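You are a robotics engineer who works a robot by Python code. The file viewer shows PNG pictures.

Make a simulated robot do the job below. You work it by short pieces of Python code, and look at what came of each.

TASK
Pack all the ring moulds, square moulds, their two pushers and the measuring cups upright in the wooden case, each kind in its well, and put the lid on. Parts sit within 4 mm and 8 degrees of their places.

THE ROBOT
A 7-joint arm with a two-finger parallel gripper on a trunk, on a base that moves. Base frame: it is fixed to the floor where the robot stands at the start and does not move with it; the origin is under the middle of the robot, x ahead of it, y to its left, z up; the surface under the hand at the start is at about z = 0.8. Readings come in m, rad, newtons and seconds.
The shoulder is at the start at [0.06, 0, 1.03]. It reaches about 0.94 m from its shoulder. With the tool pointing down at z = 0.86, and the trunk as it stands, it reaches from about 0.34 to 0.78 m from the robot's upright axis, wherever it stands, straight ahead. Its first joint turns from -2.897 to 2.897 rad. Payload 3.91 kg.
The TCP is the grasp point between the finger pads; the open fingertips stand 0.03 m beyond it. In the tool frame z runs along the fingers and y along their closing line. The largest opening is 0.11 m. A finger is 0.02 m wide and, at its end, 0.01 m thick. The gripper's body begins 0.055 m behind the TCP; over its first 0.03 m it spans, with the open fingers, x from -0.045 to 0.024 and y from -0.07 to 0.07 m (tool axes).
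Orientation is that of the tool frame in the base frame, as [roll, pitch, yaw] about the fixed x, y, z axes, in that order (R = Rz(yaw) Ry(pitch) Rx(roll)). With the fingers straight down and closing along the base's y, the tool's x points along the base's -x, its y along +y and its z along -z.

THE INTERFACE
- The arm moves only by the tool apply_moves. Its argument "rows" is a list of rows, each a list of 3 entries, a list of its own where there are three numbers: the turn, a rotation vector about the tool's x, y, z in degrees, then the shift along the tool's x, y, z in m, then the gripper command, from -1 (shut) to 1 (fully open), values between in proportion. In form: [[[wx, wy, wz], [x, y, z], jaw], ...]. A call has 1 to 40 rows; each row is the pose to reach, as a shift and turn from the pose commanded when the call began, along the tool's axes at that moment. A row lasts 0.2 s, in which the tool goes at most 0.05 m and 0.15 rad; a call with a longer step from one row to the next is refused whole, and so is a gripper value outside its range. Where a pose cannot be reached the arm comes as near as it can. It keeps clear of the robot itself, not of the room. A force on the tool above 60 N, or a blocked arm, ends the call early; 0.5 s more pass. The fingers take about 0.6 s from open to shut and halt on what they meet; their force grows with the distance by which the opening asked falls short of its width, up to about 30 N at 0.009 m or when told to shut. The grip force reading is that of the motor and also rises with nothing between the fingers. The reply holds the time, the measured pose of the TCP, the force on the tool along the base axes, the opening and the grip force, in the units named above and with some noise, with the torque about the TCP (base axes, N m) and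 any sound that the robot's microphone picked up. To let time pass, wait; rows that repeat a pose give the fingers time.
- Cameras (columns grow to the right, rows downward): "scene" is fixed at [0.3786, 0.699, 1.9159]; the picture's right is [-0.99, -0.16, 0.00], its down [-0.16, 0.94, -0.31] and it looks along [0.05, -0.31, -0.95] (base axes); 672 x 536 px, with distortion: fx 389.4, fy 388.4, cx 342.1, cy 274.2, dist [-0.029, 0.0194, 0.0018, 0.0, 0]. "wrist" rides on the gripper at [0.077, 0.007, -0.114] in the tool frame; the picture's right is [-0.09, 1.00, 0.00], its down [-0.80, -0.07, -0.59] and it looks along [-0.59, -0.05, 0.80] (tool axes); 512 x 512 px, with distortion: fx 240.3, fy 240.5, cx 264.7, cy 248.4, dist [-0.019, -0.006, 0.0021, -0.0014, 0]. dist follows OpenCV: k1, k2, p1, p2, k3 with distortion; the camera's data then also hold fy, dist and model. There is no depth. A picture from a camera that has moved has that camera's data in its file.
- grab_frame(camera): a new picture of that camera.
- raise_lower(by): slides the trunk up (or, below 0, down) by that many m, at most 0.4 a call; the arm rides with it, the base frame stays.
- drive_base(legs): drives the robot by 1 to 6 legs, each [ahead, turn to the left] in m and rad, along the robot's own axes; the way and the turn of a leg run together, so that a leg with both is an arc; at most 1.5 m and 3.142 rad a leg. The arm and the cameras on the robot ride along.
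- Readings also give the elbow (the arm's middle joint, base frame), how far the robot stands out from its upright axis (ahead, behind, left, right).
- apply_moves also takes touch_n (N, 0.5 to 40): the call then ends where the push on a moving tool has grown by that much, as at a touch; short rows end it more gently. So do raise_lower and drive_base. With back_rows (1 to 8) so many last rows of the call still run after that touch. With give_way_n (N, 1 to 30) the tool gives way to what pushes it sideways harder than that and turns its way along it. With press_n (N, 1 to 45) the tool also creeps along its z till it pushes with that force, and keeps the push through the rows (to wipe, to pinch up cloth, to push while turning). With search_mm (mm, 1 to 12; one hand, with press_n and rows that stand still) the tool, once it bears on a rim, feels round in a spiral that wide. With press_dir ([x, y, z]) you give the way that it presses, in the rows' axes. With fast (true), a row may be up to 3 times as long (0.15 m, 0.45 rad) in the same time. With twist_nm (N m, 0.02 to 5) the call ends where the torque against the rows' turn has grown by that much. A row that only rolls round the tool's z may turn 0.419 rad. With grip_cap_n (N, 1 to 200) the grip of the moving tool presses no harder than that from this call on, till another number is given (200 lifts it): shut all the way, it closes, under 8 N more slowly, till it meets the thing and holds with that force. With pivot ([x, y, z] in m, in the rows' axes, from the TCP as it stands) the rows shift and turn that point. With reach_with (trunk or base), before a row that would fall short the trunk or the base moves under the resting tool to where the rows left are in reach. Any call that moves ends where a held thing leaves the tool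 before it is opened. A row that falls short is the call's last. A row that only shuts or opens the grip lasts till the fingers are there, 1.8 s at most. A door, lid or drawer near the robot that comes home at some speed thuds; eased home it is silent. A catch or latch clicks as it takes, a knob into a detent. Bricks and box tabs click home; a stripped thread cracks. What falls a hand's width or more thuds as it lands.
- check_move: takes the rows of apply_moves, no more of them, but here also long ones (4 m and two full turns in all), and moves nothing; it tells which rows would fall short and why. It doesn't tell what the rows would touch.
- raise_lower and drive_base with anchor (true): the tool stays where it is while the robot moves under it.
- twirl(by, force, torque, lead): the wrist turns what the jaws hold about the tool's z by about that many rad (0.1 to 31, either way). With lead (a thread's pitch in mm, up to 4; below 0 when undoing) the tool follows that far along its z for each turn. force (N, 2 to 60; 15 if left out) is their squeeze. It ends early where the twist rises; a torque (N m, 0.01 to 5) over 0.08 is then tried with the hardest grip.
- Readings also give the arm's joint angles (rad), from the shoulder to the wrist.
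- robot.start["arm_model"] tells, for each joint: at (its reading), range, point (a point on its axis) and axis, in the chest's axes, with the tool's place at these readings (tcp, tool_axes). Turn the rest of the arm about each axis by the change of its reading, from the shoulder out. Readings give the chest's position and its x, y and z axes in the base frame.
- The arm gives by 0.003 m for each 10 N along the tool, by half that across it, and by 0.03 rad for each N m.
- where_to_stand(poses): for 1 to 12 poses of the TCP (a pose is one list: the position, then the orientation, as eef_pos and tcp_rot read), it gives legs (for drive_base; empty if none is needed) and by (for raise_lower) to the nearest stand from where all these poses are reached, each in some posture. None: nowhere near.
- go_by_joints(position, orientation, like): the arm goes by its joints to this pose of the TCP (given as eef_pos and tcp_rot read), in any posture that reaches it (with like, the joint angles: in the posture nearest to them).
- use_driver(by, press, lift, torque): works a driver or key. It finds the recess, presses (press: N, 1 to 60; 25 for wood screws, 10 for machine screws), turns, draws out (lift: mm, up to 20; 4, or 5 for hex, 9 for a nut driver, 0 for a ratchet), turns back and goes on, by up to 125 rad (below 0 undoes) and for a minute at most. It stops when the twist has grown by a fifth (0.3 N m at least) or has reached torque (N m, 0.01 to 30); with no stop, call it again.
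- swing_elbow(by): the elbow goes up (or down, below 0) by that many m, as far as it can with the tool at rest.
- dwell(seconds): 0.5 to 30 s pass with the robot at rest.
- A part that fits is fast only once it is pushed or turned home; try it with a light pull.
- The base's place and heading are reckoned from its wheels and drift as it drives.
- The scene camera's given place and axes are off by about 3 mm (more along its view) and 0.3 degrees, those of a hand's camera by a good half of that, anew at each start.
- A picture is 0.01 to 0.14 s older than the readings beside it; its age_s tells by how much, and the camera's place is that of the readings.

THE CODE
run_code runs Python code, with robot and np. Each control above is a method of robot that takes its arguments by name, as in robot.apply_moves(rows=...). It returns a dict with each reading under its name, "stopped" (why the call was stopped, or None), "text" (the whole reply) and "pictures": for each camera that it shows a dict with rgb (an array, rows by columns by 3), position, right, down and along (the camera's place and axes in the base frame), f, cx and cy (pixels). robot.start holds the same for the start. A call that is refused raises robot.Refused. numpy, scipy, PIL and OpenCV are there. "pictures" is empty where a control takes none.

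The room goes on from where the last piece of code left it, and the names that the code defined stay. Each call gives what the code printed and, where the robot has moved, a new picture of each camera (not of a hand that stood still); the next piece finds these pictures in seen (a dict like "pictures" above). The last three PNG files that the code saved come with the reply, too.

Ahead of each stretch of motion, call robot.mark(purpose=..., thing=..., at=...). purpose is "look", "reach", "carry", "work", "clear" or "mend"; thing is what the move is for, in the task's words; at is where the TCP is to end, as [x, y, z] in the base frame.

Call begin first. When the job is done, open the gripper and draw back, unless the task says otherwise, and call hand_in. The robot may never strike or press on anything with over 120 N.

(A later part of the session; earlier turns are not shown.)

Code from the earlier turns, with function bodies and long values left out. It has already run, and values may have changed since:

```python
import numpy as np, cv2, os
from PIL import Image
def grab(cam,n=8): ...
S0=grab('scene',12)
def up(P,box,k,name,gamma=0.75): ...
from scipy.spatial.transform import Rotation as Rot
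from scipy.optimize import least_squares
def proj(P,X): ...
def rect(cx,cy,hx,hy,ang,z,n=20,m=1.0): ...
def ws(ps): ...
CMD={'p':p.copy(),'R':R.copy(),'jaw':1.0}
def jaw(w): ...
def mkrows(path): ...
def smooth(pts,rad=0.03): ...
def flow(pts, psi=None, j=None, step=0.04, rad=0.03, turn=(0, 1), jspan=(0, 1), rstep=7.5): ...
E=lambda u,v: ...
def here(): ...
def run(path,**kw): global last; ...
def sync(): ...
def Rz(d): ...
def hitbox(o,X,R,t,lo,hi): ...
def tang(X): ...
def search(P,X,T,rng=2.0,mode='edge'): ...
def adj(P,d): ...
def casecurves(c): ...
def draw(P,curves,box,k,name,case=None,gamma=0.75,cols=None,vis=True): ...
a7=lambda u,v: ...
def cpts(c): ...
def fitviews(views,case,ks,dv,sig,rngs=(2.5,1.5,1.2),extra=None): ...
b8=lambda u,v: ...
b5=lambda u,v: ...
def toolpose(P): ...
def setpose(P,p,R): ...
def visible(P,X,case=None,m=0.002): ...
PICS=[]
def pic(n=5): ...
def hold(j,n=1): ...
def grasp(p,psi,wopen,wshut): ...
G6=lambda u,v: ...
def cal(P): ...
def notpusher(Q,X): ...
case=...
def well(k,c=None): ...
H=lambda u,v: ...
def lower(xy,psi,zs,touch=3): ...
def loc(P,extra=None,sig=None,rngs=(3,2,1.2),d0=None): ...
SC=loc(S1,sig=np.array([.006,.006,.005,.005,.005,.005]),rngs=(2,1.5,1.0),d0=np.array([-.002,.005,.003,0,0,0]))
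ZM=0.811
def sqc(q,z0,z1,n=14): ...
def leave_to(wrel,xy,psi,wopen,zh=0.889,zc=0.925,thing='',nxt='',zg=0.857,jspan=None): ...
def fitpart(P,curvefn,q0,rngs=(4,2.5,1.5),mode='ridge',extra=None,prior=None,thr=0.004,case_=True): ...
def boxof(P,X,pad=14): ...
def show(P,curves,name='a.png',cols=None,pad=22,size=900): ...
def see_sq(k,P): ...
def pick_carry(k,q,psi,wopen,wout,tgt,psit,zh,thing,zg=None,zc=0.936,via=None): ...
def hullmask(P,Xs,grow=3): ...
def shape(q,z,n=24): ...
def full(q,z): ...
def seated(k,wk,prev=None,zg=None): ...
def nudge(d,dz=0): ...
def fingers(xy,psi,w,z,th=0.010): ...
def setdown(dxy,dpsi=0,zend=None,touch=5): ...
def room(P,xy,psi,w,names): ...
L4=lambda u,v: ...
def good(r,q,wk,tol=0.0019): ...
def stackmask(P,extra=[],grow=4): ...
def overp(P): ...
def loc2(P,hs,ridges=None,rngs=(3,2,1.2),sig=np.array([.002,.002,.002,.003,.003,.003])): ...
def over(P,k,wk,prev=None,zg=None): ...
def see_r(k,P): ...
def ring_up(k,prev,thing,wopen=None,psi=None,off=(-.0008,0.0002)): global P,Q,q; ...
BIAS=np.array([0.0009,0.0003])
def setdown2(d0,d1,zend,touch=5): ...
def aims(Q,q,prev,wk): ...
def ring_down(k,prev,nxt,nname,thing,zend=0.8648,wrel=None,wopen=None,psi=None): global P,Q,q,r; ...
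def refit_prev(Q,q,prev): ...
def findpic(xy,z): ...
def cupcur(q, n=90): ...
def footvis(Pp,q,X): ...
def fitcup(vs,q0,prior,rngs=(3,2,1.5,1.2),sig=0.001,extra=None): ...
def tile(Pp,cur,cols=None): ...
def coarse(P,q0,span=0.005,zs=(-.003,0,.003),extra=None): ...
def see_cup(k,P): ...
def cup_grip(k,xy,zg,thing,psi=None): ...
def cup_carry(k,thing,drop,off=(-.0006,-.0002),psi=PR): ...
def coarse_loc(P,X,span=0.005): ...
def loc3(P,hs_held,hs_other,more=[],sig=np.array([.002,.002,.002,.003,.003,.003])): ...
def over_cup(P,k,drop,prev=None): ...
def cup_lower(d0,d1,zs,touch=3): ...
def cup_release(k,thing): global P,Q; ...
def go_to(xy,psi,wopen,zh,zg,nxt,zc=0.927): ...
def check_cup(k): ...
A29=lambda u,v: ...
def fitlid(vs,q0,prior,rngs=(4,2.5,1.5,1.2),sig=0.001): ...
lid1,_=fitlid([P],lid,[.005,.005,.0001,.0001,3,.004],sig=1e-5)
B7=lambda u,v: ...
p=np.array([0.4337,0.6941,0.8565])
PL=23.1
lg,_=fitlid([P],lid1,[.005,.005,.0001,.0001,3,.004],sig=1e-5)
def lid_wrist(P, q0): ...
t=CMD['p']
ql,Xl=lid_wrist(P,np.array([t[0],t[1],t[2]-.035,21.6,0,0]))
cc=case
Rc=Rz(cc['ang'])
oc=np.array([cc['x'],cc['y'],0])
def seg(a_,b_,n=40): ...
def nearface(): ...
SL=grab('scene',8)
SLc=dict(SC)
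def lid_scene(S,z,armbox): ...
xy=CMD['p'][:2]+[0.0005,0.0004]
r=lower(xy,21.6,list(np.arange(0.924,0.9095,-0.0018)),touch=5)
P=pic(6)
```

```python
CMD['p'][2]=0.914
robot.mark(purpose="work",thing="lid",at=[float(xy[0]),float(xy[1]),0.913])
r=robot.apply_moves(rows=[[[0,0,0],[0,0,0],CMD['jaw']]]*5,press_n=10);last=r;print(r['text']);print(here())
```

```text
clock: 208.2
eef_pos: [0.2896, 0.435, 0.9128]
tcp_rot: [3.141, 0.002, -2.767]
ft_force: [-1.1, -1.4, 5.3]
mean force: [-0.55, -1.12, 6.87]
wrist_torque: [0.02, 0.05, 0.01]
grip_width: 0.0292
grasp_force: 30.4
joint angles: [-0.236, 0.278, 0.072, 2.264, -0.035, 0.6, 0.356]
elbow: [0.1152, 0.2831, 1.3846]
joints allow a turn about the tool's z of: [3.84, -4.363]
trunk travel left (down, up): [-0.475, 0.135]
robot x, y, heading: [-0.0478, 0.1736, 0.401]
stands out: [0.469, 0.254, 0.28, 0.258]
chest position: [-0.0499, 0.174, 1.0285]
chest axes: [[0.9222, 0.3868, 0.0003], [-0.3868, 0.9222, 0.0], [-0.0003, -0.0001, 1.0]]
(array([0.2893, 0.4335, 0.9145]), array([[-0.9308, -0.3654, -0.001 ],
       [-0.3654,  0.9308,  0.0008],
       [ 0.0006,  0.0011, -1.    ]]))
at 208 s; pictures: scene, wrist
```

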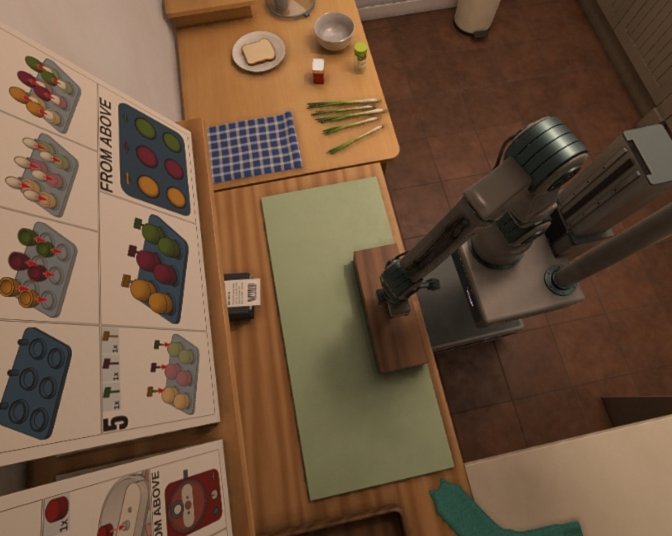

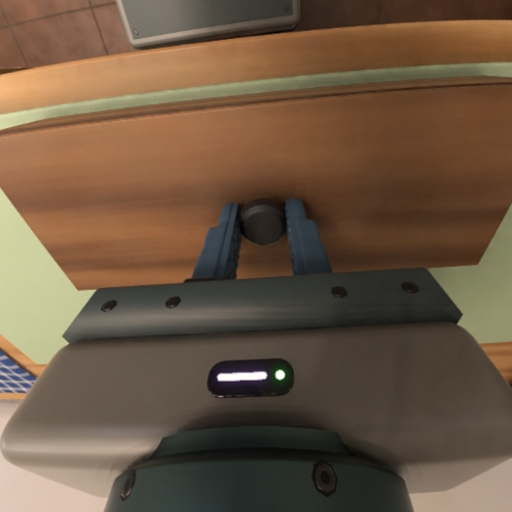

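```python
CMD['p'][2]=0.9118
robot.mark(purpose="clear",thing="lid",at=[0.18,0.46,1.04])
p=CMD['p'].copy()
r=run([(p+[0,0,0.002],21.6,jaw(0.05))])
r=run(flow([[p[0],p[1],0.99],[0.18,0.46,1.04]],j=1.0,jspan=(.1,.8),rad=.04))
P=pic(8);SL=grab('scene',8);SLc=dict(SC);SLc['rgb']=SL['rgb']
qs=lid_scene(SLc,0.8795,lambda u:np.zeros(len(u),bool))
up(P,(40,130,460,300),3.5,'a.png')
```

```text
t=208.8 tcp [0.2895 0.4342 0.9129] err_mm [ 1.4  0.1 -0.9] rot_err [ 0.03 -0.06 -0.16] F=[-0.2, -1.2, -0.1] w=0.0502 g=0.1 stop=None
t=210.6 tcp [0.1805 0.4598 1.0374] err_mm [ 0.5 -0.2 -2.6] rot_err [ 0.08  0.05 -0.1 ] F=[0.4, -0.6, 0.2] w=0.1098 g=0.0 stop=None
scene: lid - case [0.4 1.4] deg -0.05 199
at 211 s; pictures: scene, wrist, b.png, a.png
```

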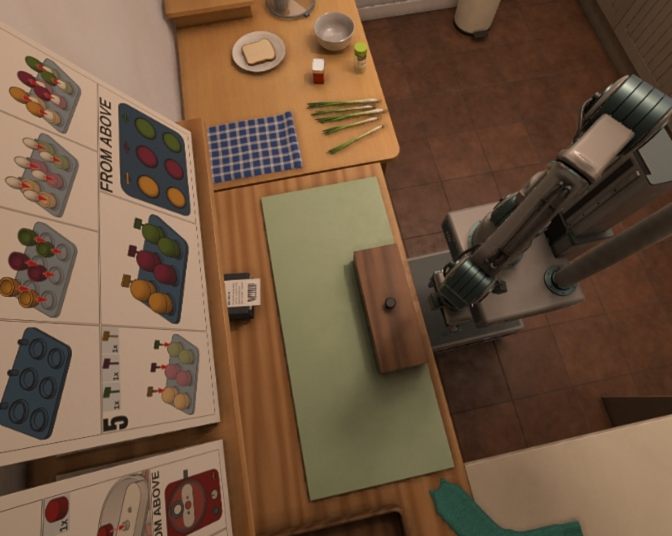

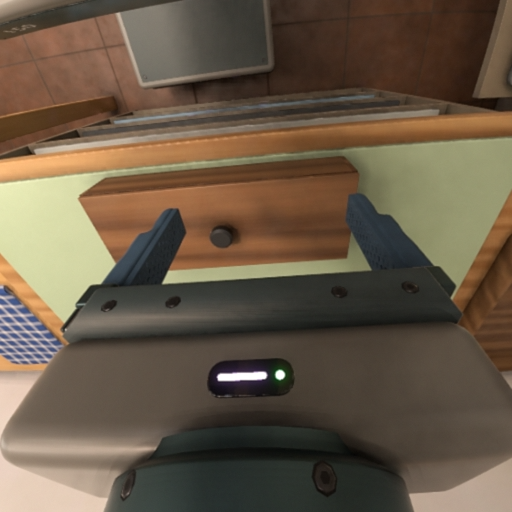

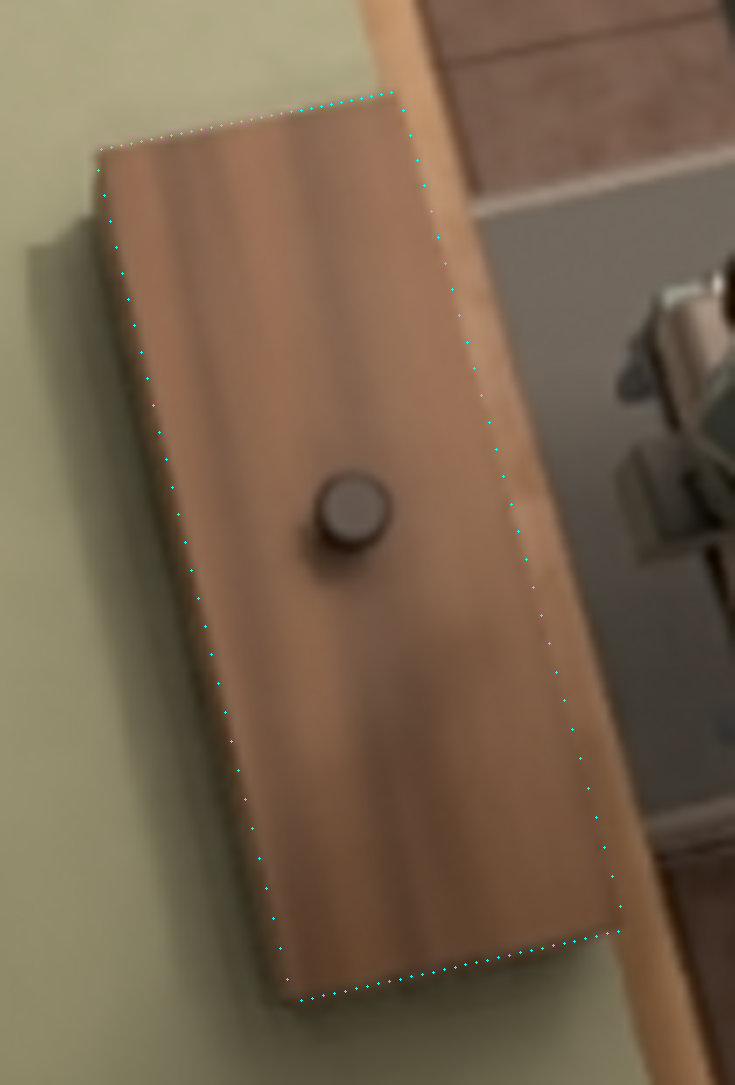

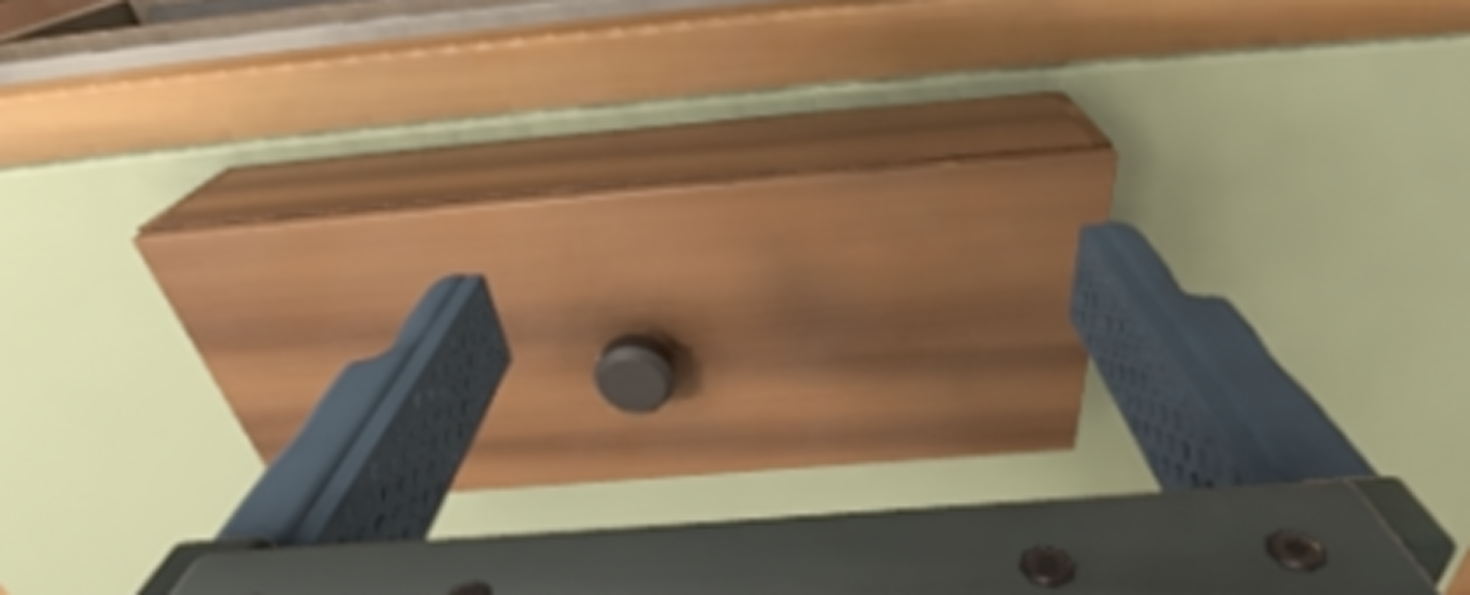

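```python
A_=S0['rgb'];B_=SL['rgb']*(A_[:170,:330].mean()/SL['rgb'][:170,:330].mean())
dif=np.clip(np.abs(A_-B_).mean(2)*5,0,255).astype(np.uint8)
Image.fromarray(dif).resize((1008,804)).save('a.png')
```

```text
at 211 s; pictures: a.png
```

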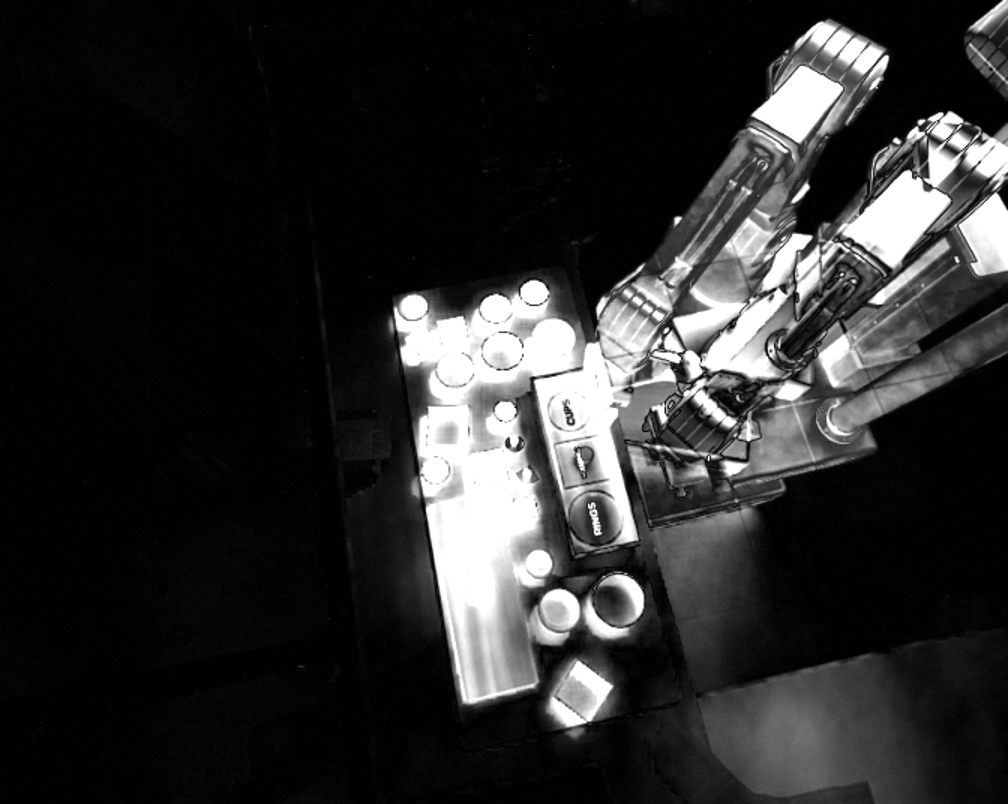

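Request:
hand_in()

```text
Handed in.
```

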